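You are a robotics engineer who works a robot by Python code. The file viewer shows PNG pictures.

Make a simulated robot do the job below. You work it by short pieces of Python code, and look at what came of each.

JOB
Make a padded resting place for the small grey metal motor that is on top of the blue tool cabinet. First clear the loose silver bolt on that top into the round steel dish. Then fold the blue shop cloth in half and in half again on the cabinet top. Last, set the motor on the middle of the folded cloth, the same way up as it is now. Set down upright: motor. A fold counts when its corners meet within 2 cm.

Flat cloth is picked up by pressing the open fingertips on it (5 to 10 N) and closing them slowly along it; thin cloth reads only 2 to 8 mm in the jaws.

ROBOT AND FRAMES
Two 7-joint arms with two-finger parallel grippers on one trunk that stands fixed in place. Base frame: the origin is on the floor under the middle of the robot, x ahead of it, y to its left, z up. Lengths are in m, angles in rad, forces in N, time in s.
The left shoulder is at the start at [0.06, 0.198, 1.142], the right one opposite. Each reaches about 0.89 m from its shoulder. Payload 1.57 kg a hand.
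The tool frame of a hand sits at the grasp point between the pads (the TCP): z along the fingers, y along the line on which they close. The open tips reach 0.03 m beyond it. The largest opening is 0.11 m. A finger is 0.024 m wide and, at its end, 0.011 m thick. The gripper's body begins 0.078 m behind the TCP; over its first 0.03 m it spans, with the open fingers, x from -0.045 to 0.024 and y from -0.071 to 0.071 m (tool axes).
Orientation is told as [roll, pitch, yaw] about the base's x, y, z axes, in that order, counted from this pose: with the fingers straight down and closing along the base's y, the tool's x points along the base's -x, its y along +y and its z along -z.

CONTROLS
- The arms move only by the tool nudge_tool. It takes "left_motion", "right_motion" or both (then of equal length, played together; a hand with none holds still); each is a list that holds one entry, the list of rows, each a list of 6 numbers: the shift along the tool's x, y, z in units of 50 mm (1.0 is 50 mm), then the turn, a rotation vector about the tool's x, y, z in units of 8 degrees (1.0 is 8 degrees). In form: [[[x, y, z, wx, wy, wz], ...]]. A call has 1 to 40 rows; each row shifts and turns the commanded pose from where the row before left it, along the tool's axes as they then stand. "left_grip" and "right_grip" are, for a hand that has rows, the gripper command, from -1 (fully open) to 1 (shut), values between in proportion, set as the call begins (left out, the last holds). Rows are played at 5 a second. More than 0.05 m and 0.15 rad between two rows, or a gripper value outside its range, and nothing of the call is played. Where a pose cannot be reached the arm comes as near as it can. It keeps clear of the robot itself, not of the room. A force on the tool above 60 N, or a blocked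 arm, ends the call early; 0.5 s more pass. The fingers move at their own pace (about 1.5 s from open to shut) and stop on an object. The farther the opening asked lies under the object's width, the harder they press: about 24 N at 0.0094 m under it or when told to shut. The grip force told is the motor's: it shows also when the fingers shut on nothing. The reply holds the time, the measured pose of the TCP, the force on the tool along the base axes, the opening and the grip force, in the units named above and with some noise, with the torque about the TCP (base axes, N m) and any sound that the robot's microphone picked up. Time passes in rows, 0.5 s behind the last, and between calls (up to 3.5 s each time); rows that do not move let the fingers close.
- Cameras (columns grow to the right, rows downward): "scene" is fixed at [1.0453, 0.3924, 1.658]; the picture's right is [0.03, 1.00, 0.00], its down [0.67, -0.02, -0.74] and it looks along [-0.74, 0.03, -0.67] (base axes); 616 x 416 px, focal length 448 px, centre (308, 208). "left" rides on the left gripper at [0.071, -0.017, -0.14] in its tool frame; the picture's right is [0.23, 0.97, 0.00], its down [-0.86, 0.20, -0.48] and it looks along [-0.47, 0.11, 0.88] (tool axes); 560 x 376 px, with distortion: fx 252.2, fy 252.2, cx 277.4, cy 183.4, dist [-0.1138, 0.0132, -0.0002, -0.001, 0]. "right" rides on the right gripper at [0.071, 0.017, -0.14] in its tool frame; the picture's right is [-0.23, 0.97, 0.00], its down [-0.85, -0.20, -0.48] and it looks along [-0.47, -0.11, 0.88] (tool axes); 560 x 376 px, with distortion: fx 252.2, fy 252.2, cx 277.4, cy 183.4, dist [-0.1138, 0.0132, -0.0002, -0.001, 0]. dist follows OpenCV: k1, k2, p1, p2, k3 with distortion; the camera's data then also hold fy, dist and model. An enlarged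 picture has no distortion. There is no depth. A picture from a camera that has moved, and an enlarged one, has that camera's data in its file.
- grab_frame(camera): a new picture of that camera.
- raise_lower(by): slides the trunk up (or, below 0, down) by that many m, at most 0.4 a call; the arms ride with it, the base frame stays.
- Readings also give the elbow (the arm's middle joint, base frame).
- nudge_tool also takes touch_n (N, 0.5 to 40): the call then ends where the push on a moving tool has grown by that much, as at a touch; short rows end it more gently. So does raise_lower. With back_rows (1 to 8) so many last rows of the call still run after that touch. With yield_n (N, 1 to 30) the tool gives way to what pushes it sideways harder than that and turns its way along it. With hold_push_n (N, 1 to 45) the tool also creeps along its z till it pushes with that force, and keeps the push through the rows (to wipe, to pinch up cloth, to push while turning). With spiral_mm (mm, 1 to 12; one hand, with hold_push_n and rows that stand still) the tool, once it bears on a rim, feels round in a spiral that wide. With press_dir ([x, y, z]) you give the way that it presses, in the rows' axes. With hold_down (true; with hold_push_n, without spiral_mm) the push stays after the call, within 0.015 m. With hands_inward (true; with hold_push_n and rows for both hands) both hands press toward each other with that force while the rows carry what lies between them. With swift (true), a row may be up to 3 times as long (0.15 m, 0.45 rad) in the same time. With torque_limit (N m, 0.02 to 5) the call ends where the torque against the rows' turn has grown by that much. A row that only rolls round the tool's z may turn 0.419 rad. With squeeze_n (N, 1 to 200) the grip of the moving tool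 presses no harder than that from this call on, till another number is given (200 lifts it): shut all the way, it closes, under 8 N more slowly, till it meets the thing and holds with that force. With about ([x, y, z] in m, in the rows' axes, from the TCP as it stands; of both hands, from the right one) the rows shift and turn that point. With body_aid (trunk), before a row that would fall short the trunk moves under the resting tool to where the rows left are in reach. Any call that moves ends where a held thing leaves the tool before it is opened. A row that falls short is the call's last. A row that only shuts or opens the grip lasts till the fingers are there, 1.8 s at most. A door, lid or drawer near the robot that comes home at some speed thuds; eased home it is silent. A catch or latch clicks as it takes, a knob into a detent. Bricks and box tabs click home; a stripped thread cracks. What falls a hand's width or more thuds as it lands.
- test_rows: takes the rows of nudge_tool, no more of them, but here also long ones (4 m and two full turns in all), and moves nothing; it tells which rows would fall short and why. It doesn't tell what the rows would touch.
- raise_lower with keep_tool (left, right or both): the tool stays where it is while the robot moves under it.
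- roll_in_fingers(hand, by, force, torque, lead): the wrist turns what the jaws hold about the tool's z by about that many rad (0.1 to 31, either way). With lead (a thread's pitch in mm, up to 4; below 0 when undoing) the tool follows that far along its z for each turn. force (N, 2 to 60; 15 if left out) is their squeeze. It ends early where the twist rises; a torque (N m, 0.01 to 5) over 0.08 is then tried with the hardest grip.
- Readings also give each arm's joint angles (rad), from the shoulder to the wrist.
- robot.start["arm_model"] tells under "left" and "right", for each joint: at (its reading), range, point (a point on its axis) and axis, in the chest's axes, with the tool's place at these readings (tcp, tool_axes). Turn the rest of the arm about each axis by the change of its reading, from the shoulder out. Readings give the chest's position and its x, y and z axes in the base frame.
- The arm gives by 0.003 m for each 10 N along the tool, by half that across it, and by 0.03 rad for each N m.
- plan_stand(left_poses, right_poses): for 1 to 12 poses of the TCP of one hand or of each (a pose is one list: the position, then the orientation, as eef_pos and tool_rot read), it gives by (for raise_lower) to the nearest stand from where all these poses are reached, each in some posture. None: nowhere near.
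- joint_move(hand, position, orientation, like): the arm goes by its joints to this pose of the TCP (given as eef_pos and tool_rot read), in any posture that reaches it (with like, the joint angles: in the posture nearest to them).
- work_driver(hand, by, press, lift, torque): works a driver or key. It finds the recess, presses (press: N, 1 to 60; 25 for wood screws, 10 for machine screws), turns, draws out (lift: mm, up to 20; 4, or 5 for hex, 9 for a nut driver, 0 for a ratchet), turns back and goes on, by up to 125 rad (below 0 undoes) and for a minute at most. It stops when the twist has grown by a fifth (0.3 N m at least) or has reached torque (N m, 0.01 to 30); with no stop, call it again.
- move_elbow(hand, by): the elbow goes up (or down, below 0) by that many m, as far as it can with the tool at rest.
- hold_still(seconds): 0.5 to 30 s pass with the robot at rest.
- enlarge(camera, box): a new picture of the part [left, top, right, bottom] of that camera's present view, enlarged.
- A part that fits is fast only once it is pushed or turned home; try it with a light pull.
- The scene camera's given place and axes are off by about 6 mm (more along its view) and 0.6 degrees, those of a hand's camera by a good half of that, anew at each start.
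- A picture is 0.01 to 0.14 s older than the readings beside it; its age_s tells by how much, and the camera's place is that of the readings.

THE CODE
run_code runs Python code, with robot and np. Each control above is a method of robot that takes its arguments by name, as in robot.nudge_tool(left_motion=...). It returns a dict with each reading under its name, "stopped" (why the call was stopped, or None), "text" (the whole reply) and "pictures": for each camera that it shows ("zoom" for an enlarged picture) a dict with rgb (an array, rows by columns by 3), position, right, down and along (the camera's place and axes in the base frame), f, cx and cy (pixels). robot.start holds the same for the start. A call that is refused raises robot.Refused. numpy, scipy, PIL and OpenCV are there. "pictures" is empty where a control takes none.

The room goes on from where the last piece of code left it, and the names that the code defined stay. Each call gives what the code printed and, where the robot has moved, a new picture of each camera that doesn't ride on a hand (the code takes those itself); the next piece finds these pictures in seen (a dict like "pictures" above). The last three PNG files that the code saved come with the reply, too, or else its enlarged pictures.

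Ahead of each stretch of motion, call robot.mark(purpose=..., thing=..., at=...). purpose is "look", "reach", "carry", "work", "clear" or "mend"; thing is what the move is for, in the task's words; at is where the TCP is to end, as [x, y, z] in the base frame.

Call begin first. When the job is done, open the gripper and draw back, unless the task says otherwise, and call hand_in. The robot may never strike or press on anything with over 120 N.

Request:
begin()

```text
The code runs in /workdir/runs/start0.
time: 0.0
left_eef_pos: [0.1865, 0.5779, 1.1803]
left_tool_rot: [-0.003, 0.001, 0.0]
left_force: [0.6, 0.5, -0.2]
left_wrist_torque: [0.0, 0.01, 0.0]
left_width: 0.11
left_grasp_force: 0.0
left_joint angles: [1.504, -0.253, 0.295, 1.655, -0.051, 1.401, -1.206]
left_elbow: [0.0666, 0.259, 1.4438]
right_eef_pos: [0.3861, 0.071, 1.1827]
right_tool_rot: [0.004, -0.006, -0.001]
right_force: [0.7, -0.6, 0.2]
right_wrist_torque: [-0.02, 0.01, -0.05]
right_width: 0.1101
right_grasp_force: 0.1
right_joint angles: [-1.258, 0.442, -0.569, 1.574, -0.033, 1.41, 0.716]
right_elbow: [0.1281, -0.1524, 1.4397]
trunk travel left (down, up): [-0.59, 0.0]
chest position: [0.0008, 0.0023, 1.1418]
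chest axes: [[1.0, -0.0002, -0.0007], [0.0002, 1.0, -0.0013], [0.0007, 0.0013, 1.0]]
at 0 s; pictures: scene
```

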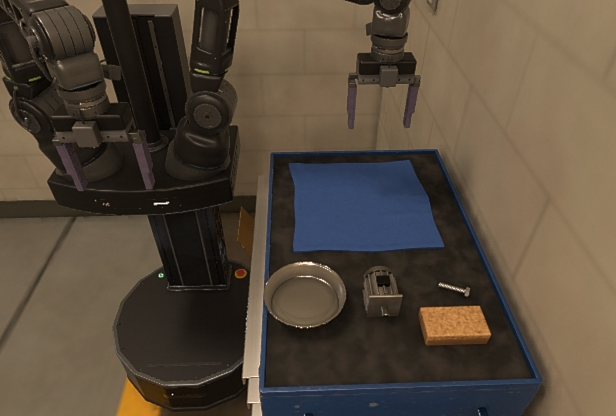

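```python
import numpy as np
from PIL import Image
print(robot.start.keys())
for k,v in robot.start.items():
    if k!='pictures': print(k, v)
p=robot.start['pictures']['scene']
print({k:v for k,v in p.items() if k!='rgb'})
z=robot.enlarge(camera='scene',box=[250,130,560,400])
print({k:v for k,v in z['pictures']['zoom'].items() if k!='rgb'}, z['pictures']['zoom']['rgb'].shape)
Image.fromarray(z['pictures']['zoom']['rgb']).save('z0.png')
L=robot.grab_frame(camera='left');R=robot.grab_frame(camera='right')
for n,r in (('left',L),('right',R)):
    q=r['pictures'][n]
    print({k:v for k,v in q.items() if k!='rgb'})
    Image.fromarray(q['rgb']).save(n+'0.png')
```

```text
dict_keys(['stopped', 'text', 'time', 'left_eef_pos', 'left_tool_rot', 'left_force', 'left_wrist_torque', 'left_width', 'left_grasp_force', 'left_joint angles', 'left_elbow', 'right_eef_pos', 'right_tool_rot', 'right_force', 'right_wrist_torque', 'right_width', 'right_grasp_force', 'right_joint angles', 'right_elbow', 'trunk travel left (down, up)', 'chest position', 'chest axes', 'pictures', 'arm_model'])
stopped None
text time: 0.0
left_eef_pos: [0.1865, 0.5779, 1.1803]
left_tool_rot: [-0.003, 0.001, 0.0]
left_force: [0.6, 0.5, -0.2]
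left_wrist_torque: [0.0, 0.01, 0.0]
left_width: 0.11
left_grasp_force: 0.0
left_joint angles: [1.504, -0.253, 0.295, 1.655, -0.051, 1.401, -1.206]
left_elbow: [0.0666, 0.259, 1.4438]
right_eef_pos: [0.3861, 0.071, 1.1827]
right_tool_rot: [0.004, -0.006, -0.001]
right_force: [0.7, -0.6, 0.2]
right_wrist_torque: [-0.02, 0.01, -0.05]
right_width: 0.1101
right_grasp_force: 0.1
right_joint angles: [-1.258, 0.442, -0.569, 1.574, -0.033, 1.41, 0.716]
right_elbow: [0.1281, -0.1524, 1.4397]
trunk travel left (down, up): [-0.59, 0.0]
chest position: [0.0008, 0.0023, 1.1418]
chest axes: [[1.0, -0.0002, -0.0007], [0.0002, 1.0, -0.0013], [0.0007, 0.0013, 1.0]]
time 0.0
left_eef_pos [0.1865, 0.5779, 1.1803]
left_tool_rot [-0.003, 0.001, 0.0]
left_force [0.6, 0.5, -0.2]
left_wrist_torque [0.0, 0.01, 0.0]
left_width 0.11
left_grasp_force 0.0
left_joint angles [1.504, -0.253, 0.295, 1.655, -0.051, 1.401, -1.206]
left_elbow [0.0666, 0.259, 1.4438]
right_eef_pos [0.3861, 0.071, 1.1827]
right_tool_rot [0.004, -0.006, -0.001]
right_force [0.7, -0.6, 0.2]
right_wrist_torque [-0.02, 0.01, -0.05]
right_width 0.1101
right_grasp_force 0.1
right_joint angles [-1.258, 0.442, -0.569, 1.574, -0.033, 1.41, 0.716]
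right_elbow [0.1281, -0.1524, 1.4397]
trunk travel left (down, up) [-0.59, 0.0]
chest position [0.0008, 0.0023, 1.1418]
chest axes [[1.0, -0.0002, -0.0007], [0.0002, 1.0, -0.0013], [0.0007, 0.0013, 1.0]]
arm_model {'left': {'at': [1.50517, -0.25307, 0.29566, 1.6544, -0.05027, 1.40167, -1.2062], 'range': [[-2.25147, 2.25147], [-1.46608, 2.05949], [-2.56563, 2.56563], [0.03491, 2.56563], [-2.86234, 2.86234], [-1.41372, 1.41372], [-3.00197, 3.00197]], 'point': [[0.0594, 0.1422, -0.1501], [0.0593, 0.197, 0.0005], [0.0577, 0.2058, 0.0925], [0.0667, 0.2602, 0.304], [0.1048, 0.3652, 0.3217], [0.1849, 0.575, 0.2837], [0.185, 0.5751, 0.2137]], 'axis': [[-0.0006, 0.3417, 0.9398], [-0.9979, 0.0616, -0.023], [0.0171, -0.096, -0.9952], [-0.9361, 0.3484, -0.0496], [-0.3517, -0.9212, 0.1668], [-0.9343, 0.3566, -0.0001], [-0.0006, -0.0014, 1.0]], 'slides': [False, False, False, False, False, False, False], 'tcp': [0.1851, 0.5754, 0.0407], 'tool_axes': [[-1.0, 0.0, -0.0006], [0.0, 1.0, 0.0015], [0.0006, 0.0014, -1.0]]}, 'right': {'at': [-1.25838, 0.44227, -0.56898, 1.57499, -0.03281, 1.4097, 0.71611], 'range': [[-2.25147, 2.25147], [-1.46608, 2.05949], [-2.56563, 2.56563], [0.03491, 2.56563], [-2.86234, 2.86234], [-1.41372, 1.41372], [-3.00197, 3.00197]], 'point': [[0.0594, -0.1447, -0.1505], [0.0593, -0.1999, 0.0], [0.0713, -0.1933, 0.0914], [0.1265, -0.1545, 0.2993], [0.2114, -0.0823, 0.3189], [0.3814, 0.0654, 0.2848], [0.382, 0.0659, 0.2148]], 'axis': [[0.0006, 0.3441, -0.9389], [-0.9517, 0.2887, 0.1052], [0.1309, 0.0714, 0.9888], [-0.652, 0.7576, 0.0316], [0.7463, 0.6485, -0.1498], [-0.656, 0.7548, -0.0008], [0.0087, 0.0065, -1.0]], 'slides': [False, False, False, False, False, False, False], 'tcp': [0.3835, 0.067, 0.0418], 'tool_axes': [[-1.0, 0.0006, -0.0087], [0.0005, 1.0, 0.0065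], [0.0087, 0.0065, -1.0]]}}
{'position': array([1.0453, 0.3924, 1.658 ]), 'right': array([0.0339, 0.9994, 0.    ]), 'down': array([ 0.6675, -0.0227, -0.7443]), 'along': array([-0.7438,  0.0252, -0.6679]), 'f': 448.2, 'cx': 308.0, 'cy': 208.0, 'age_s': 0.051}
{'position': array([1.0453, 0.3924, 1.658 ]), 'right': array([0.0339, 0.9994, 0.    ]), 'down': array([ 0.6675, -0.0227, -0.7443]), 'along': array([-0.7438,  0.0252, -0.6679]), 'f': 690.5, 'cx': 158.5, 'cy': 120.2, 'age_s': 0.051} (416, 616, 3)
{'position': array([0.116 , 0.5613, 1.3185]), 'right': array([-2.264e-01,  9.740e-01, -5.000e-04]), 'down': array([0.855 , 0.1989, 0.4791]), 'along': array([ 0.4667,  0.1079, -0.8778]), 'f': 252.2, 'cx': 277.4, 'cy': 183.4, 'fy': 252.2, 'dist': array([-0.1138,  0.0132, -0.0002, -0.001 ,  0.    ]), 'model': 'radial', 'age_s': 0.031}
{'position': array([0.3138, 0.0867, 1.3224]), 'right': array([0.228 , 0.9737, 0.0055]), 'down': array([ 0.8519, -0.2022,  0.483 ]), 'along': array([ 0.4714, -0.1054, -0.8756]), 'f': 252.2, 'cx': 277.4, 'cy': 183.4, 'fy': 252.2, 'dist': array([-0.1138,  0.0132, -0.0002, -0.001 ,  0.    ]), 'model': 'radial', 'age_s': 0.029}
at 0 s; pictures: z0.png, left0.png, right0.png
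```

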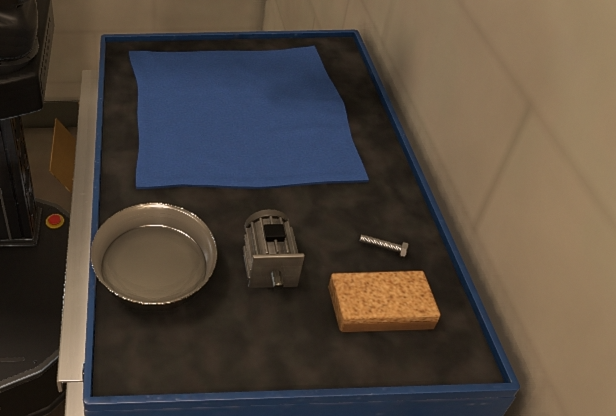

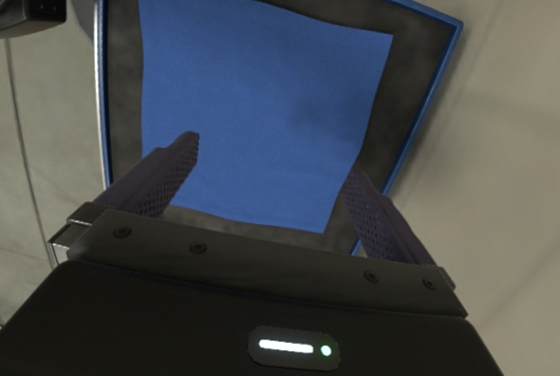

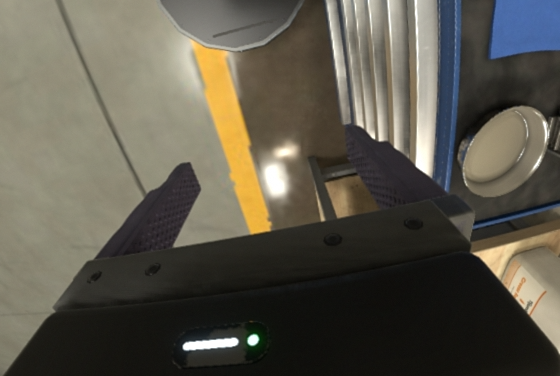

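```python
import cv2
from scipy.spatial.transform import Rotation as Rot
def ray(p,u,v):
    if 'dist' in p and p.get('dist') is not None:
        K=np.array([[p['f'],0,p['cx']],[0,p.get('fy',p['f']),p['cy']],[0,0,1]])
        x,y=cv2.undistortPointsIter(np.array([[[u,v]]],float),K,np.array(p['dist']),None,None,(3,100,1e-9))[0,0]
    else:
        x=(u-p['cx'])/p['f'];y=(v-p['cy'])/p['f']
    d=np.array(p['along'])+x*np.array(p['right'])+y*np.array(p['down'])
    return np.array(p['position']),d/np.linalg.norm(d)
def onz(p,u,v,z):
    o,d=ray(p,u,v);return o+d*(z-o[2])/d[2]
def tri(*obs):
    A=np.zeros((3,3));b=np.zeros(3);rs=[]
    for p,u,v in obs:
        o,d=ray(p,u,v);M=np.eye(3)-np.outer(d,d);A+=M;b+=M@o;rs.append((o,M))
    X=np.linalg.solve(A,b)
    return X,[float(np.linalg.norm(M@(X-o))) for o,M in rs]
def proj(p,X):
    d=np.array(X)-p['position'];x=d@p['right']/(d@p['along']);y=d@p['down']/(d@p['along'])
    if 'dist' in p:
        k1,k2,p1,p2,k3=p['dist'];r2=x*x+y*y;s=1+k1*r2+k2*r2*r2
        x,y=x*s+2*p1*x*y+p2*(r2+2*x*x),y*s+p1*(r2+2*y*y)+2*p2*x*y
    return np.array([p['cx']+p['f']*x,p['cy']+p['f']*y])
def zoom(cam,box,name):
    z=robot.enlarge(camera=cam,box=box)['pictures']['zoom']
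    Image.fromarray(z['rgb']).save(name);return z
def save(p,name,s=1):
    im=Image.fromarray(p['rgb'])
    if s!=1: im=im.resize((int(im.width*s),int(im.height*s)),Image.LANCZOS)
    im.save(name)
L0=L['pictures']['left'];R0=R['pictures']['right'];S0=p
zs=zoom('scene',[265,140,465,275],'zs.png')
zl=zoom('left',[80,0,480,270],'zl.png')
zo=zoom('scene',[345,245,505,353],'zo.png')
for q in (zs,zl,zo):print({k:v for k,v in q.items() if k!='rgb'},q['rgb'].shape)
```

```text
{'position': array([1.0453, 0.3924, 1.658 ]), 'right': array([0.0339, 0.9994, 0.    ]), 'down': array([ 0.6675, -0.0227, -0.7443]), 'along': array([-0.7438,  0.0252, -0.6679]), 'f': 1380.4, 'cx': 132.4, 'cy': 209.5, 'age_s': 0.051} (416, 616, 3)
{'position': array([0.116 , 0.5613, 1.3185]), 'right': array([-2.264e-01,  9.740e-01, -5.000e-04]), 'down': array([0.855 , 0.1989, 0.4791]), 'along': array([ 0.4667,  0.1079, -0.8778]), 'f': 300.9, 'cx': 274.1, 'cy': 259.5, 'age_s': 0.031} (375, 560, 3)
{'position': array([1.0453, 0.3924, 1.658 ]), 'right': array([0.0339, 0.9994, 0.    ]), 'down': array([ 0.6675, -0.0227, -0.7443]), 'along': array([-0.7438,  0.0252, -0.6679]), 'f': 1725.5, 'cx': -142.4, 'cy': -142.4, 'age_s': 0.051} (416, 616, 3)
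at 0 s; pictures: zs.png, zl.png, zo.png
```

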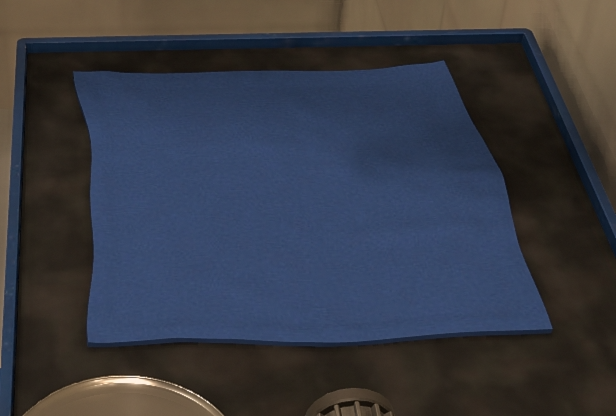

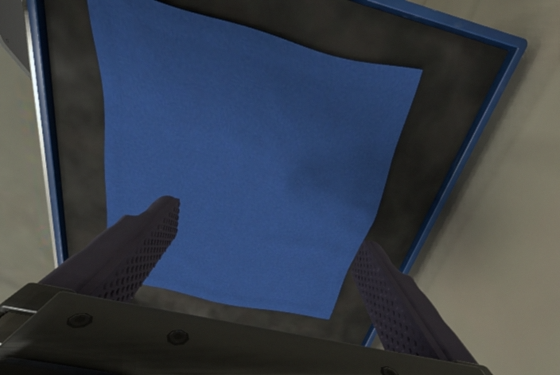

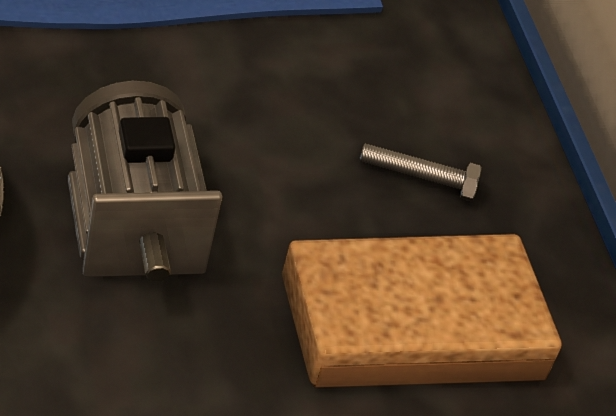

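```python
print('back-wall corner',tri((zs,444,61),(zl,422,69)))
print('front-wall corner',tri((zs,552,329),(zl,330,319)))
print('rim corner',tri((zs,529,29),(zl,526,40)))
print(tri((zs,87,343),(R0,490,57)))
for z in (0.97,0.98,0.99,1.0):
    print(z,[onz(zs,*uv,z).round(3) for uv in ((74,71),(444,61),(552,329),(87,343))])
zr=zoom('right',[400,0,560,230],'zr.png')
zd=zoom('scene',[255,245,415,353],'zd.png')
```

```text
back-wall corner (array([0.05648133, 0.70546103, 0.93970042]), [0.003325425265273142, 0.003325425265273101])
front-wall corner (array([0.39276567, 0.71127079, 0.95204299]), [0.0033122223009744087, 0.003312222300974179])
rim corner (array([0.01094021, 0.79363186, 0.94244133]), [0.005107653268023184, 0.005107653268023119])
(array([0.38409154, 0.3883577 , 0.94730074]), [0.007877861690038178, 0.007877861690038087])
0.97 [array([0.103, 0.375, 0.97 ]), array([0.1  , 0.689, 0.97 ]), array([0.41, 0.7 , 0.97]), array([0.413, 0.383, 0.97 ])]
0.98 [array([0.117, 0.375, 0.98 ]), array([0.113, 0.684, 0.98 ]), array([0.42 , 0.695, 0.98 ]), array([0.422, 0.383, 0.98 ])]
0.99 [array([0.131, 0.376, 0.99 ]), array([0.127, 0.68 , 0.99 ]), array([0.429, 0.691, 0.99 ]), array([0.431, 0.383, 0.99 ])]
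1.0 [array([0.144, 0.376, 1.   ]), array([0.141, 0.676, 1.   ]), array([0.438, 0.686, 1.   ]), array([0.44 , 0.384, 1.   ])]
at 0 s; pictures: zr.png, zd.png
```

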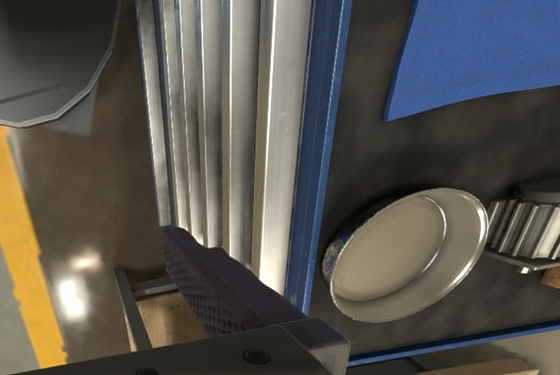

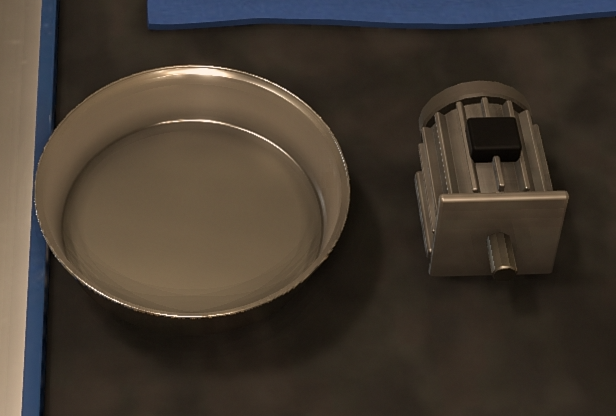

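```python
Z=0.943
print('cloth',[onz(zs,*uv,Z+0.003).round(3) for uv in ((74,71),(444,61),(552,329),(87,343))])
print('cloth L',[onz(zl,*uv,Z+.003).round(3) for uv in ((422,69),(330,319))])
print('cloth R',onz(zr,386,121,Z+.003))
print('bolt',onz(zo,364,152,Z+.005),onz(zo,477,181,Z+.008))
print('sponge',[onz(zo,*uv,Z+0.03).round(3) for uv in ((290,241),(520,235),(561,345),(315,358))])
print('dish',[onz(zd,*uv,Z+0.03).round(3) for uv in ((34,200),(350,190),(195,66),(190,318))])
print('motor flange bottom',[onz(zd,*uv,Z).round(3) for uv in ((430,276),(553,273))])
print('rim',[onz(S0,*uv,Z+.01).round(3) for uv in ((271,153),(438,149),(541,379),(261,388))])
for h in (0.05,0.06,0.07):print(h,[onz(zd,*uv,Z+h).round(3) for uv in ((440,196),(568,193),(475,82),(494,132))])
```

```text
cloth [array([0.07 , 0.375, 0.946]), array([0.067, 0.699, 0.946]), array([0.388, 0.71 , 0.946]), array([0.391, 0.383, 0.946])]
cloth L [array([0.057, 0.707, 0.946]), array([0.398, 0.717, 0.946])]
cloth R [0.38351428 0.39799523 0.946     ]
bolt [0.49154508 0.67343    0.948     ] [0.51419557 0.72488324 0.951     ]
sponge [array([0.563, 0.615, 0.973]), array([0.563, 0.725, 0.973]), array([0.623, 0.725, 0.973]), array([0.626, 0.612, 0.973])]
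dish [array([0.529, 0.327, 0.973]), array([0.528, 0.481, 0.973]), array([0.446, 0.408, 0.973]), array([0.598, 0.401, 0.973])]
motor flange bottom [array([0.559, 0.519, 0.943]), array([0.559, 0.58 , 0.943])]
rim [array([0.032, 0.326, 0.953]), array([0.029, 0.786, 0.953]), array([0.696, 0.789, 0.953]), array([0.696, 0.328, 0.953])]
0.05 [array([0.548, 0.521, 0.993]), array([0.549, 0.582, 0.993]), array([0.479, 0.548, 0.993]), array([0.511, 0.553, 0.993])]
0.06 [array([0.556, 0.519, 1.003]), array([0.556, 0.579, 1.003]), array([0.487, 0.546, 1.003]), array([0.519, 0.55 , 1.003])]
0.07 [array([0.563, 0.517, 1.013]), array([0.564, 0.576, 1.013]), array([0.496, 0.544, 1.013]), array([0.527, 0.548, 1.013])]
at 0 s; pictures: none, as the robot has not moved
```

```python
fl=onz(S0,245,213,0);print('floor line',fl,onz(S0,20,218,0))
o,d=ray(S0,378,130);print('corner',o+d*(fl[0]-o[0])/d[0])
RD=np.diag([-1.,1,-1])
def Rm(rpy): return Rot.from_euler('xyz',rpy).as_matrix()@RD
def rpy_of(R): return Rot.from_matrix(R@RD).as_euler('xyz')
st={'last':robot.start}
def pose(h='left'):
    r=st['last'];return np.array(r[h+'_eef_pos'],float),Rm(r[h+'_tool_rot'])
def rows_from(P0,R0_,poses):
    rows=[];P,Rr=P0,R0_
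    for Pn,Rn in poses:
        dp=Rr.T@(Pn-P)/0.05;dr=Rot.from_matrix(Rr.T@Rn).as_rotvec()/np.radians(8)
        rows.append([float(x) for x in (*dp,*dr)]);P,Rr=Pn,Rn
    return rows
def slerp(Ra,Rb,t): return Ra@Rot.from_rotvec(Rot.from_matrix(Ra.T@Rb).as_rotvec()*t).as_matrix()
def path(P0,R0_,wps,v=0.035,w=0.11,blend=0.03,ease=True):
    # dense polyline through the waypoints, corners rounded, sampled at an even pace with eased ends
    Ps=[P0]+[np.array(a,float) for a,b in wps];Rs=[R0_]+[b for a,b in wps]
    cost=[max(np.linalg.norm(Ps[i+1]-Ps[i])/v,Rot.from_matrix(Rs[i].T@Rs[i+1]).magnitude()/w,1e-6) for i in range(len(wps))]
    cs=np.r_[0,np.cumsum(cost)]
    def at(s):
        s=min(max(s,0),cs[-1]);i=min(np.searchsorted(cs,s,side='right')-1,len(cost)-1);t=(s-cs[i])/cost[i]
        return Ps[i]+(Ps[i+1]-Ps[i])*t,slerp(Rs[i],Rs[i+1],t)
    T=cs[-1];n=max(1,int(np.ceil(T+(2 if ease and T>1 else 0))))
    sp=np.ones(n)
    if ease and n>=4: sp[0]=sp[-1]=0.35;sp[1]=sp[-2]=0.75
    ss=np.cumsum(sp)/sp.sum()*T;out=[]
    for s in ss:
        hw=min(blend/v,s,T-s)
        P=np.mean([at(s+k)[0] for k in np.linspace(-hw,hw,9)],axis=0)
        out.append((P,at(s)[1]))
    return out
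def show(r,h='left'):
    print('t',r['time'],'stopped',r['stopped'],'pos',r[h+'_eef_pos'],'rot',r[h+'_tool_rot'],'F',r[h+'_force'],'w',r[h+'_width'],'g',r[h+'_grasp_force'],'q',r[h+'_joint angles'],'elbow',r[h+'_elbow'],'chest',r['chest position'])
    for ln in r['text'].split('\n'):
        if not ln.startswith(('left_','right_','time','chest','trunk')): print('  >',ln)
def gw(w): return float(np.clip(1-2*w/0.11,-1,1))
def plan(wps,h='left',**kw):
    P,Rr=pose(h);return rows_from(P,Rr,path(P,Rr,wps,**kw))
def go(rows,h='left',grip=None,**kw):
    a={h+'_motion':[rows]}
    if grip is not None:a[h+'_grip']=grip
    r=robot.nudge_tool(**a,**kw);st['last']=r;show(r,h);return r
def test(rows,h='left'):
    r=robot.test_rows(**{h+'_motion':[rows]});print(r['text']);return r
yawb=np.radians(66)
rows=plan([((0.50,0.70,1.06),Rm([0,0,yawb]))])
print(len(rows));test(rows)
```

```text
floor line [-7.71867722e-01  1.09126218e-01  2.22044605e-16] [-0.7730093  -1.10327687  0.        ]
corner [-0.77186772  0.78624406  0.51333809]
13
left hand would fall short: row 8, 9, 10, 11, 12, 13 (row 8: joint 6 at its end (1 is at the shoulder); short by 0.008 m and 0.035 rad; no clear posture reaches the last pose from here; it does with the tool turned by [0.471, -0.209, 0.0] rad about the base axes; with body_aid the robot looks for a place from which the rows are in reach)
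at 0 s; pictures: scene
```

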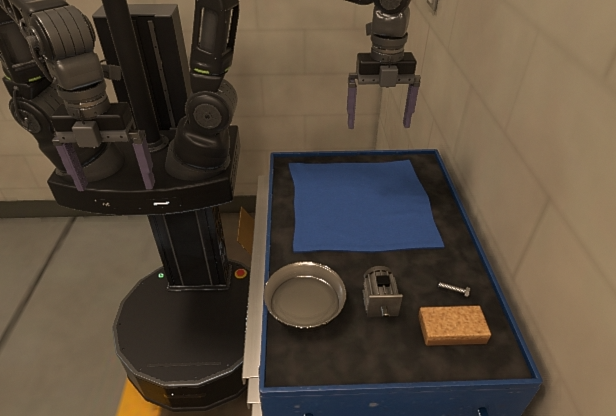

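```python
from scipy.optimize import least_squares
AM=robot.start['arm_model']
CH=np.array(robot.start['chest position'])
def fk(h,q,ch=None):
    m=AM[h];T=np.eye(3);t=np.zeros(3);pts=[]
    for i in range(7):
        a=np.array(m['axis'][i]);a=a/np.linalg.norm(a);p0=np.array(m['point'][i]);pts.append(T@p0+t)
        Ri=Rot.from_rotvec(a*(q[i]-m['at'][i])).as_matrix()
        t=T@(p0-Ri@p0)+t;T=T@Ri
    c=CH if ch is None else ch
    return T@np.array(m['tcp'])+t+c,T@np.array(m['tool_axes']).T,np.array(pts)+c
def ik(h,P,R_,q0=None,ch=None):
    m=AM[h];rg=np.array(m['range']);q0=np.array(m['at']) if q0 is None else np.array(q0)
    q0=np.clip(q0,rg[:,0]+1e-3,rg[:,1]-1e-3)
    def f(q):
        p_,r_,_=fk(h,q,ch);return np.r_[(p_-P)*10,Rot.from_matrix(R_.T@r_).as_rotvec()*2,(q-q0)*0.01]
    s=least_squares(f,q0,bounds=(rg[:,0],rg[:,1]));e=f(s.x)
    return s.x,np.linalg.norm(e[:3])/10,np.linalg.norm(e[3:6])/2
def lean(yaw,dirdeg,tilt):
    # yaw of the hand, then fingers leaned by tilt toward the compass direction dirdeg
    a=np.radians(dirdeg);ax=np.array([np.sin(a),-np.cos(a),0])
    return Rot.from_rotvec(ax*np.radians(tilt)).as_matrix()@Rm([0,0,np.radians(yaw)])
print(lean(66,66,30)[:,2])
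for tl in (15,20,25,30,35):
    for zz in (1.06,0.975):
        q,e,er=ik('left',np.array([0.49,0.685,zz]),lean(66,66,tl));print(tl,zz,q.round(2),round(e,4),round(er,3))
for tl in (20,25,30):
    rows=plan([((0.48,0.66,1.06),lean(66,66,tl)),((0.498,0.69,0.972),lean(66,66,tl))]);test(rows)
print('right arm')
for P,d in (((0.375,0.38,0.97),90),((0.375,0.38,0.97),60),((0.375,0.38,0.97),45),((0.23,0.38,1.1),110),((0.085,0.38,0.97),90),((0.085,0.38,0.97),120),((0.085,0.38,0.97),135),((0.085,0.38,0.97),150)):
    for tl in (20,30,45):
        q,e,er=ik('right',np.array(P),lean(d,d,tl));print(P,d,tl,q.round(2),round(e,4),round(er,3),fk('right',q)[2][[3,5]].round(2).tolist())
```

```text
[ 0.20336832  0.45677273 -0.8660254 ]
15 1.06 [ 0.72  0.6   0.02  0.92 -0.4   1.17  0.49] 0.0 0.0
15 0.975 [ 0.72  0.66 -0.06  1.05 -0.36  0.96  0.51] 0.0 0.0
20 1.06 [ 0.72  0.52  0.03  1.08 -0.48  1.02  0.57] 0.0 0.0
20 0.975 [ 0.68  0.6  -0.11  1.19 -0.42  0.82  0.59] 0.0 0.0
25 1.06 [ 0.71  0.45  0.03  1.22 -0.58  0.89  0.66] 0.0 0.0
25 0.975 [ 0.62  0.55 -0.18  1.31 -0.49  0.68  0.67] 0.0 0.0
30 1.06 [ 0.71  0.4   0.04  1.34 -0.7   0.78  0.78] 0.0 0.0
30 0.975 [ 0.49  0.53 -0.33  1.42 -0.53  0.54  0.76] 0.0 0.0
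35 1.06 [ 0.72  0.36  0.06  1.44 -0.86  0.68  0.94] 0.0 0.0
35 0.975 [ 0.11  0.64 -0.88  1.51 -0.02  0.35  0.46] 0.0 0.0
every row is in reach
every row is in reach
every row is in reach
right arm
(0.375, 0.38, 0.97) 90 20 [-0.97  1.21  0.04  1.08 -0.05  0.86 -0.55] 0.0 0.0 [[0.23, 0.01, 1.3], [0.37, 0.3, 1.2]]
(0.375, 0.38, 0.97) 90 30 [-0.82  1.12  0.2   1.3  -0.13  0.59 -0.57] 0.0 0.0 [[0.25, -0.03, 1.31], [0.37, 0.26, 1.18]]
(0.375, 0.38, 0.97) 90 45 [-0.51  1.13  0.5   1.53 -0.45  0.27 -0.48] 0.0 0.0 [[0.31, -0.08, 1.29], [0.37, 0.21, 1.14]]
(0.375, 0.38, 0.97) 60 20 [-1.14  1.18 -0.14  1.16 -0.07  0.77  0.07] 0.0 0.0 [[0.19, 0.03, 1.31], [0.33, 0.31, 1.2]]
(0.375, 0.38, 0.97) 60 30 [-1.13  1.08 -0.1   1.4  -0.19  0.46  0.16] 0.0 0.0 [[0.19, 0.01, 1.34], [0.31, 0.27, 1.18]]
(0.375, 0.38, 0.97) 60 45 [-1.24  1.02 -0.23  1.67 -0.35 -0.01  0.4 ] 0.0 0.0 [[0.16, 0.0, 1.35], [0.29, 0.23, 1.14]]
(0.375, 0.38, 0.97) 45 20 [-1.24  1.21 -0.24  1.13 -0.05  0.8   0.36] 0.0 0.0 [[0.17, 0.04, 1.31], [0.32, 0.32, 1.2]]
(0.375, 0.38, 0.97) 45 30 [-1.31  1.12 -0.28  1.37 -0.15  0.5   0.48] 0.0 0.0 [[0.15, 0.03, 1.33], [0.29, 0.29, 1.18]]
(0.375, 0.38, 0.97) 45 45 [-1.54  1.13 -0.51  1.62 -0.15  0.09  0.66] 0.0 0.0 [[0.09, 0.04, 1.34], [0.25, 0.26, 1.14]]
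(0.23, 0.38, 1.1) 110 20 [-1.15  0.93  0.11  1.22  0.02  1.06 -0.69] 0.0 0.0 [[0.17, -0.02, 1.37], [0.26, 0.3, 1.33]]
(0.23, 0.38, 1.1) 110 30 [-1.01  0.85  0.24  1.41  0.05  0.83 -0.76] 0.0 0.0 [[0.19, -0.05, 1.38], [0.27, 0.27, 1.31]]
(0.23, 0.38, 1.1) 110 45 [-0.64  0.86  0.61  1.64 -0.07  0.53 -0.8 ] 0.0 0.0 [[0.25, -0.1, 1.37], [0.29, 0.22, 1.27]]
(0.085, 0.38, 0.97) 90 20 [-1.44  0.97  0.11  1.61 -0.16  0.58  0.07] 0.0 0.0 [[0.09, 0.01, 1.37], [0.09, 0.3, 1.2]]
(0.085, 0.38, 0.97) 90 30 [-1.41  0.9   0.13  1.79 -0.3   0.29  0.19] 0.0 0.0 [[0.1, -0.01, 1.38], [0.09, 0.26, 1.18]]
(0.085, 0.38, 0.97) 90 45 [-1.57  0.86 -0.07  2.01 -0.39 -0.18  0.36] 0.0 0.0 [[0.06, -0.02, 1.39], [0.09, 0.21, 1.14]]
(0.085, 0.38, 0.97) 120 20 [-1.2   1.04  0.32  1.54 -0.18  0.68 -0.54] 0.0 0.0 [[0.15, 0.01, 1.35], [0.13, 0.31, 1.2]]
(0.085, 0.38, 0.97) 120 30 [-1.    1.03  0.48  1.69 -0.3   0.47 -0.52] 0.0 0.0 [[0.2, -0.01, 1.35], [0.15, 0.27, 1.18]]
(0.085, 0.38, 0.97) 120 45 [-0.71  1.12  0.69  1.86 -0.63  0.19 -0.39] 0.0 0.0 [[0.26, -0.04, 1.32], [0.17, 0.23, 1.14]]
(0.085, 0.38, 0.97) 135 20 [-1.14  1.09  0.38  1.46 -0.17  0.79 -0.83] 0.0 0.0 [[0.17, 0.02, 1.34], [0.14, 0.32, 1.2]]
(0.085, 0.38, 0.97) 135 30 [-0.93  1.11  0.55  1.57 -0.23  0.63 -0.88] 0.0 0.0 [[0.22, -0.01, 1.33], [0.17, 0.29, 1.18]]
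(0.085, 0.38, 0.97) 135 45 [-0.61  1.26  0.8   1.7  -0.41  0.46 -0.91] 0.0 0.0 [[0.29, -0.04, 1.27], [0.21, 0.26, 1.14]]
(0.085, 0.38, 0.97) 150 20 [-1.12  1.16  0.41  1.35 -0.15  0.91 -1.12] 0.0 0.0 [[0.18, 0.03, 1.32], [0.16, 0.34, 1.2]]
(0.085, 0.38, 0.97) 150 30 [-0.94  1.19  0.54  1.42 -0.14  0.82 -1.21] 0.0 0.0 [[0.22, 0.01, 1.31], [0.19, 0.32, 1.18]]
(0.085, 0.38, 0.97) 150 45 [-0.68  1.32  0.75  1.49 -0.17  0.74 -1.33] 0.0 0.0 [[0.28, -0.02, 1.26], [0.23, 0.29, 1.14]]
at 0 s; pictures: scene
```

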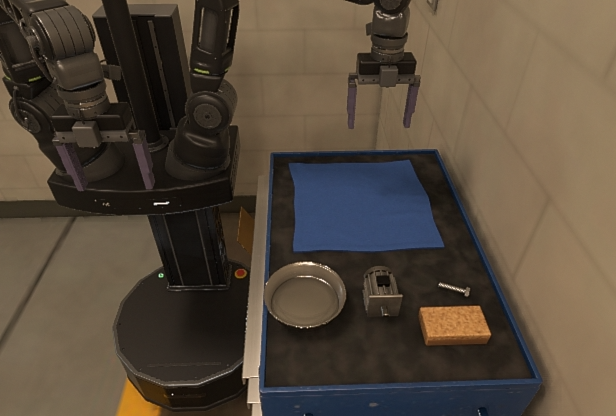

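```python
def test2(lw,rw):
    a={}
    if lw: a['left_motion']=[rows_from(*pose('left'),[(np.array(p,float),r) for p,r in lw])]
    if rw: a['right_motion']=[rows_from(*pose('right'),[(np.array(p,float),r) for p,r in rw])]
    try: print(robot.test_rows(**a)['text'])
    except robot.Refused as e: print('refused',e)
for yawR,d,tl in ((90,90,10),(90,90,20),(90,135,20),(90,135,30),(135,135,20),(135,135,30),(120,120,20),(45,135,25),(90,180,20),(90,150,35),(90,0,0),(45,0,0)):
    print('---',yawR,d,tl)
    lw=[((0.38,0.69,1.05),lean(90,90,15)),((0.38,0.69,0.975),lean(90,90,15)),((0.23,0.69,1.1),lean(90,90,15)),((0.08,0.69,0.975),lean(90,90,15))]
    rw=[((0.375,0.39,1.08),lean(90,90,20)),((0.375,0.39,0.975),lean(90,90,20)),((0.23,0.39,1.1),lean(90,100,20)),((0.08,0.39,0.975),lean(yawR,d,tl))]
    test2(lw,rw)
```

```text
--- 90 90 10
right hand would fall short: row 4 (row 4: the arm would meet the other arm; short by 0.096 m and 0.087 rad; no clear posture reaches the last pose from here; it does with the tool turned by [-0.192, 0.175, 0.035] rad about the base axes; with body_aid the robot looks for a place from which the rows are in reach)
--- 90 90 20
right hand would fall short: row 4 (row 4: the arm would meet the other arm; short by 0.093 m and 0.035 rad; no clear posture reaches the last pose from here; it does with the tool turned by [-0.192, 0.175, 0.07] rad about the base axes; with body_aid the robot looks for a place from which the rows are in reach)
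--- 90 135 20
right hand would fall short: row 4 (row 4: the arm would meet the other arm; short by 0.021 m and 0.017 rad; another posture of the arm reaches the last pose; with body_aid the robot looks for a place from which the rows are in reach)
--- 90 135 30
every row is in reach
--- 135 135 20
right hand would fall short: row 4 (row 4: the arm would meet the other arm; short by 0.007 m and 0.035 rad; another posture of the arm reaches the last pose; with body_aid the robot looks for a place from which the rows are in reach)
--- 135 135 30
every row is in reach
--- 120 120 20
right hand would fall short: row 4 (row 4: the arm would meet the other arm; short by 0.046 m and 0.122 rad; another posture of the arm reaches the last pose; with body_aid the robot looks for a place from which the rows are in reach)
--- 45 135 25
right hand would fall short: row 4 (row 4: the arm would meet the other arm; short by 0.01 m and 0.035 rad; another posture of the arm reaches the last pose; with body_aid the robot looks for a place from which the rows are in reach)
--- 90 180 20
every row is in reach
--- 90 150 35
every row is in reach
--- 90 0 0
left hand would fall short: row 4 (row 4: the arm would meet the other arm; short by 0.026 m and 0.0 rad; another posture of the arm reaches the last pose; with body_aid the robot looks for a place from which the rows are in reach)
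right hand would fall short: row 4 (row 4: the arm would meet the other arm; short by 0.101 m and 0.175 rad; no clear posture reaches the last pose from here; it does with the tool turned by [0.0, 0.262, 0.0] rad about the base axes; with body_aid the robot looks for a place from which the rows are in reach)
--- 45 0 0
right hand would fall short: row 4 (row 4: the arm would meet the other arm; short by 0.114 m and 0.506 rad; no clear posture reaches the last pose from here; it does with the tool turned by [0.0, 0.262, 0.0] rad about the base axes; with body_aid the robot looks for a place from which the rows are in reach)
at 0 s; pictures: scene
```

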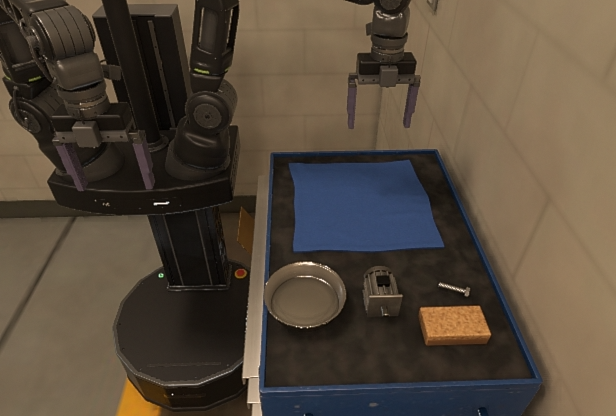

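```python
Rb=lean(66,66,20);tip=np.array([0.503,0.700,0.947])
Pg=tip-0.03*Rb[:,2];Ph=Pg-0.075*Rb[:,2]
robot.mark(purpose='reach',thing='silver bolt',at=Pg.tolist())
rows=plan([(Ph+np.array([-0.02,-0.02,0.05]),Rb),(Ph,Rb)],v=0.04)
r=go(rows,grip=gw(0.04))
L1=robot.grab_frame(camera='left')['pictures']['left'];save(L1,'l1.png',2)
print(proj(L1,tip))
```

```text
t 4.0 stopped None pos [0.4894, 0.668, 1.0481] rot [0.0, -0.352, 1.152] F [-0.4, -0.5, 0.7] w 0.0407 g 0.0 q [1.026, 0.506, 0.529, 1.211, -0.812, 1.047, 0.77] elbow [0.1682, 0.4189, 1.3296] chest [0.0016, 0.0019, 1.1412]
  > left joints allow a turn about the tool's z of: [3.84, -2.269]
[277.44732638 129.66874529]
at 4 s; pictures: scene, l1.png
```

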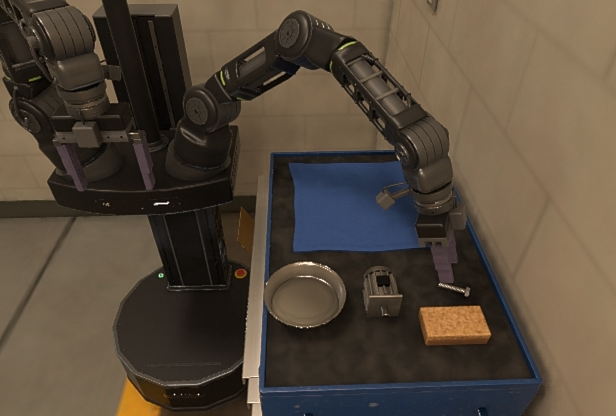

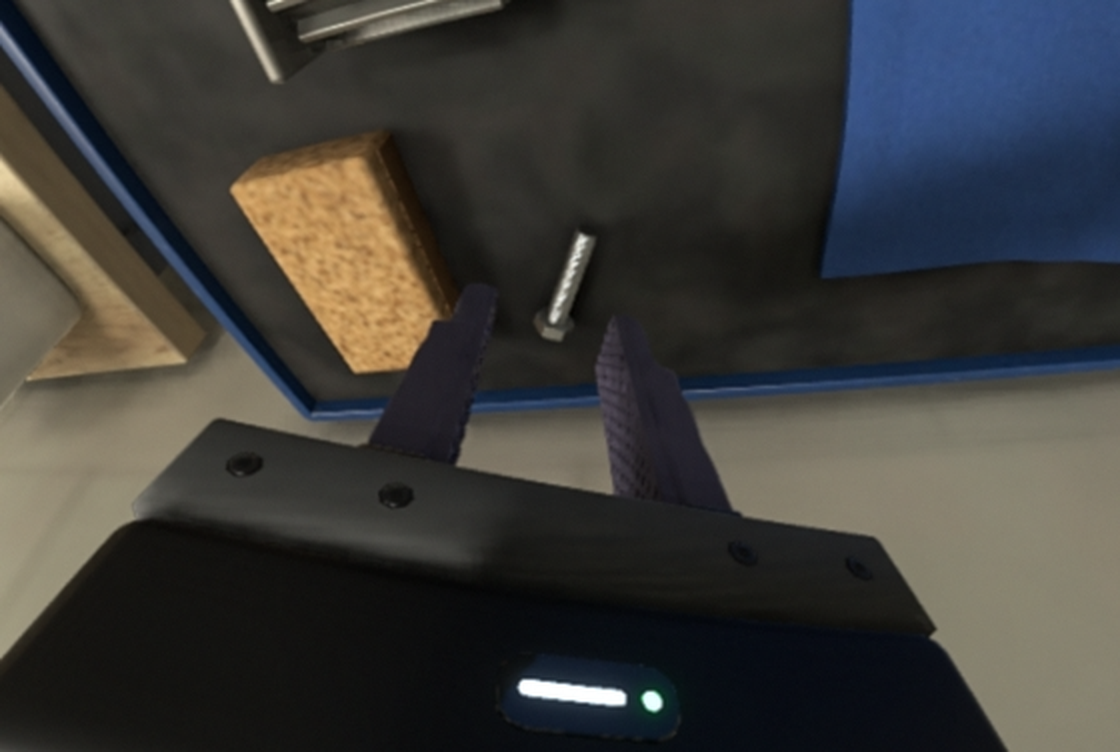

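```python
zb=zoom('left',[230,100,340,180],'zb.png')
print(tri((L1,823/2,276/2),(zl,330,319)), tri((L1,823/2,276/2),(zs,552,329)))
print('rim corner',tri((L1,309/2,415/2),(S0,541,379)))
print('bolt tip',tri((L1,586/2,235/2),(zo,364,152)),'head',tri((L1,553/2,335/2),(zo,478,181)))
for z in (0.94,0.945,0.95):print(z,onz(L1,586/2,235/2,z),onz(L1,553/2,331/2,z+.003),onz(L1,823/2,276/2,z))
```

```text
(array([0.3805415 , 0.70772919, 0.96983489]), [0.0003172256231427015, 0.0003172256231428052]) (array([0.37626803, 0.7195386 , 0.9435711 ]), [0.009163414234221906, 0.009163414234221966])
rim corner (array([0.697923  , 0.78884872, 0.96082745]), [0.0035033539658212687, 0.0035033539658213845])
bolt tip (array([0.48652564, 0.68069912, 0.94680638]), [0.006582387051786015, 0.006582387051785996]) head (array([0.5130062 , 0.73039084, 0.95809572]), [0.008281217367639804, 0.008281217367639815])
0.94 [0.48642876 0.69272035 0.94      ] [0.51513032 0.75233943 0.943     ] [0.3680467  0.73303889 0.94      ]
0.945 [0.48574135 0.68949315 0.945     ] [0.5137484  0.74764383 0.948     ] [0.37014344 0.72886347 0.945     ]
0.95 [0.48505394 0.68626596 0.95      ] [0.51236647 0.74294824 0.953     ] [0.37224018 0.72468805 0.95      ]
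at 4 s; pictures: zb.png
```

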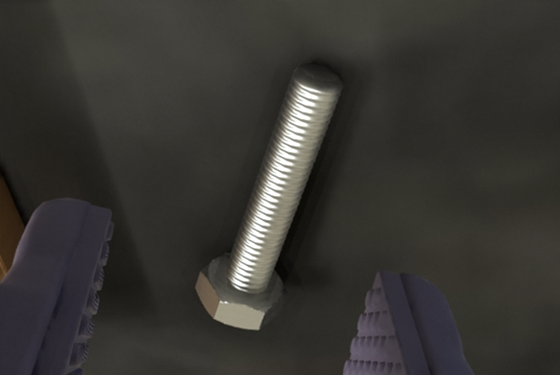

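```python
def crop(p,box,s,name=None,pts=()):
    im=Image.fromarray(p['rgb']).crop(box).resize(((box[2]-box[0])*s,(box[3]-box[1])*s),Image.BICUBIC)
    a=np.array(im)
    for u,v in pts: cv2.circle(a,(int((u+.5-box[0])*s),int((v+.5-box[1])*s)),3,(0,255,0),-1)
    if name: Image.fromarray(a).save(name)
    return a
s0=robot.start
def tipsof(r,h):
    P=np.array(r[h+'_eef_pos']);R_=Rm(r[h+'_tool_rot']);w=r[h+'_width']
    return [P+R_@np.array([0,sg*w/2,0.03]) for sg in (-1,1)]
pl=[proj(S0,t) for t in tipsof(s0,'left')];pr=[proj(S0,t) for t in tipsof(s0,'right')]
print(pl,pr)
a=crop(S0,(335,90,425,150),7,None,pl);b=crop(S0,(70,150,160,210),7,None,pr)
Image.fromarray(np.vstack([a,b])).save('tips.png')
z1=zoom('scene',[400,230,500,300],'z1.png')
pt=[proj(z1,t) for t in tipsof(st['last'],'left')];print(pt)
crop(z1,(0,0,z1['rgb'].shape[1],z1['rgb'].shape[0]),1,'z1.png',pt)
print([proj(zb,t) for t in tipsof(st['last'],'left')])
```

```text
[array([354.24126899, 117.32855242]), array([404.17100068, 116.57878455])] [array([ 89.78168754, 177.80633363]), array([150.50772012, 176.39004611])]
[array([294.06200057, 231.35054328]), array([314.34644511, 141.26538709])]
[array([110.52511599, 269.41089077]), array([361.32447099, 323.38492402])]
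at 4 s; pictures: tips.png, z1.png
```

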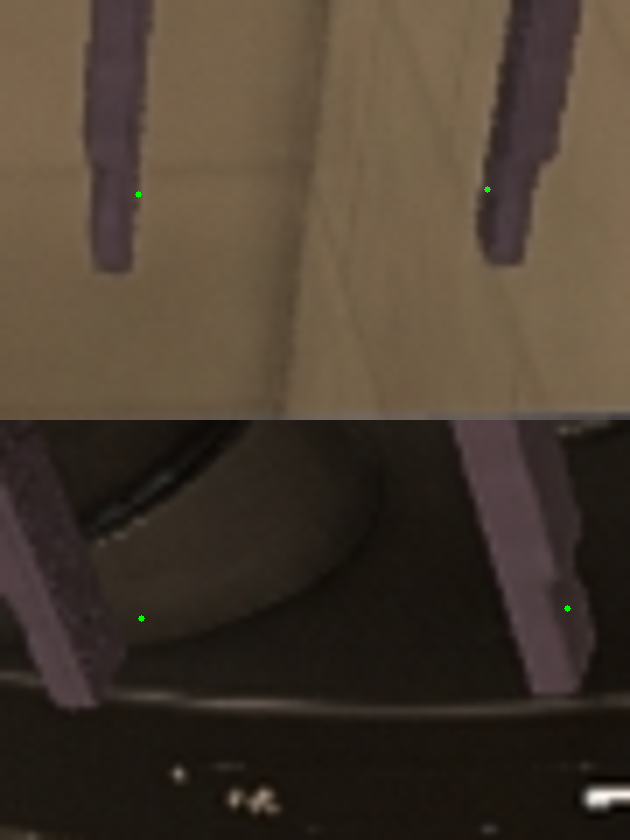

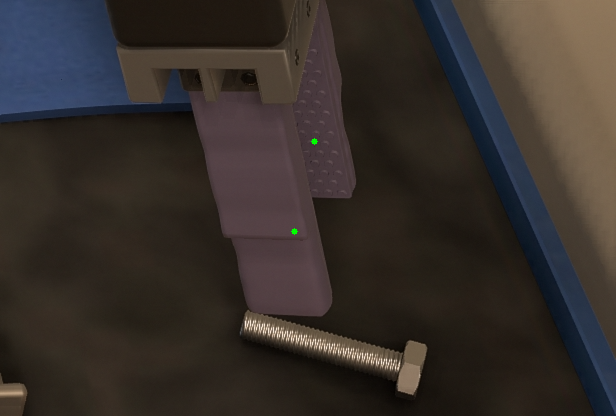

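```python
def corr(p,c):
    q=dict(p);B=np.array([p['right'],p['down'],p['along']]).T
    u,_,vt=np.linalg.svd(B);B=u@vt
    q['position']=np.array(p['position'])+B@c[:3];B=B@Rot.from_rotvec(c[3:]).as_matrix()
    q['right'],q['down'],q['along']=B.T;return q
r1=st['last']
def tl_(r,h,v): return np.array(r[h+'_eef_pos'])+Rm(r[h+'_tool_rot'])@np.array(v)
w1=r1['left_width']/2
known=[('s',S0,(351,128.9),tl_(s0,'left',(-.010,-.0605,.03)),1.),('s',S0,(407.1,128),tl_(s0,'left',(-.010,.0605,.03)),1.),
('s',S0,(80.7,191.1),tl_(s0,'right',(-.010,-.0605,.03)),1.),('s',S0,(149,189.1),tl_(s0,'right',(-.010,.0605,.03)),1.),
('s',z1,(316,196),tl_(r1,'left',(0,w1,.03)),5.),('s',z1,(289,315),tl_(r1,'left',(0,-w1-.009,.029)),6.),
('l',zb,(112,210),tl_(r1,'left',(.011,-w1,.029)),12.),('l',zb,(378,272),tl_(r1,'left',(.011,w1,.029)),12.)]
feat={'A':[('s',zs,(444,61),2),('l',zl,(422,69),1.2)],
'B':[('s',zs,(552,329),2),('l',zl,(330,319),1.2),('l',L1,(411.5,138),1)],
'C':[('s',zs,(87,343),2),('r',zr,(387,121),2)],
'D':[('s',zs,(529,29),3),('l',zl,(526,40),2)],
'E':[('s',S0,(541,379),1.5),('l',L1,(154.5,207.5),1.5)],
'F':[('s',zo,(363,152),3),('l',zb,(318,78),5)],
'G':[('s',zo,(478,181),4),('l',zb,(233,318),7)],
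'H':[('s',zo,(313,360),4),('l',L1,(116,94),1.2)],
'I':[('s',zo,(561,345),4),('l',L1,(177,186),1.2)]}
CAL={}
def bundle(zfix=None):
    names=list(feat);X0=[tri(*[(p,*uv) for c,p,uv,s in feat[n]])[0] for n in names]
    sig={'s':np.array([.005,.005,.008,.01,.01,.01]),'l':np.array([.003]*3+[.006]*3),'r':np.array([.003]*3+[.006]*3)}
    def f(x):
        c={k:x[6*i:6*i+6] for i,k in enumerate('slr')};X=dict(zip(names,x[18:].reshape(-1,3)));e=[]
        for k in c:e+=list(c[k]/sig[k])
        for k,p,uv,P,s in known:e+=list((proj(corr(p,c[k]),P)-uv)/s)
        for n in names:
            for k,p,uv,s in feat[n]:e+=list((proj(corr(p,c[k]),X[n])-uv)/s)
        e+=[(X['A'][2]-X['B'][2])/.001,(X['C'][2]-X['B'][2])/.001,(X['D'][2]-X['E'][2])/.001,(X['F'][2]-X['B'][2])/.002]
        if zfix is not None:e.append((X['B'][2]-zfix)/.001)
        return np.array(e)
    s=least_squares(f,np.r_[np.zeros(18),np.ravel(X0)]);x=s.x
    for i,k in enumerate('slr'):CAL[k]=x[6*i:6*i+6];print(k,CAL[k].round(4))
    X=dict(zip(names,x[18:].reshape(-1,3)))
    for n in names:print(n,X[n].round(4))
    print(s.fun[18:].round(1),s.cost);return X
X=bundle()
```

```text
s [ 0.0034 -0.0047  0.0083  0.0159 -0.0005  0.0006]
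l [ 0.0007 -0.0011 -0.0009  0.0025  0.0002  0.0005]
r [ 0.0013  0.0007 -0.0009 -0.0002  0.0027  0.0018]
A [0.0582 0.699  0.9671]
B [0.3789 0.7084 0.9669]
C [0.3816 0.3865 0.9667]
D [0.0155 0.7828 0.9707]
E [0.6853 0.7817 0.9708]
F [0.4809 0.6717 0.9669]
G [0.5069 0.7215 0.9753]
H [0.6114 0.615  0.9863]
I [0.611  0.7221 0.9897]
[ 0.  -0.4 -0.4 -0.4  0.4 -0.2  0.1  0.1 -0.2  1.   0.1 -0.5  0.5  0.6
 -0.2  0.2 -0.2  0.4  0.1 -0.1 -0.1 -0.5  0.  -0.4 -0.4  0.  -0.2 -0.1
  0.3  0.2 -0.3 -0.   0.2  0.1 -1.   0.9  0.5  0.9 -0.   0.   0.   0.
  0.3 -0.3 -0.1 -0.3  1.6 -0.5 -0.2 -0.8 -0.2  0.2  0.1  0.2  0.2 -0.2
 -0.   0. ] 8.437685853717067
at 4 s; pictures: none, as the robot has not moved
```

```python
Rb=lean(63,63,20);tip=np.array([0.4945,0.698,0.967])
Pg=tip-0.03*Rb[:,2]
robot.mark(purpose='reach',thing='silver bolt',at=Pg.tolist())
rows=plan([(Pg-0.03*Rb[:,2],Rb),(Pg+np.array([0,0,0.012]),Rb)],v=0.02)
r=go(rows)
rows=plan([(Pg+np.array([0,0,-0.008]),Rb)],v=0.002,ease=False)
r=go(rows,touch_n=2.5)
L2=robot.grab_frame(camera='left')['pictures']['left'];save(L2,'l2.png',2)
```

```text
t 5.5 stopped None pos [0.4889, 0.6884, 1.0063] rot [0.003, -0.348, 1.098] F [0.1, -0.3, 0.1] w 0.0407 g 0.1 q [1.075, 0.6, 0.553, 1.169, -0.845, 0.991, 0.696] elbow [0.1729, 0.4361, 1.3071] chest [0.0022, 0.0023, 1.141]
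  > left joints allow a turn about the tool's z of: [3.84, -2.443]
t 8.0 stopped stopped in row 10 (left hand): the force on the tool changed by as much as was asked; the commanded pose now lies on the row's line, as far along as the tool got pos [0.4887, 0.6874, 0.9933] rot [0.003, -0.35, 1.097] F [-0.1, 0.2, 1.1] w 0.0406 g 0.1 q [1.075, 0.613, 0.538, 1.187, -0.852, 0.96, 0.71] elbow [0.1742, 0.4392, 1.302] chest [0.0021, 0.0022, 1.1409]
  > left joints allow a turn about the tool's z of: [3.84, -2.443]
  > stopped in row 10 (left hand): the force on the tool changed by as much as was asked; the commanded pose now lies on the row's line, as far along as the tool got
at 8 s; pictures: scene, l2.png
```

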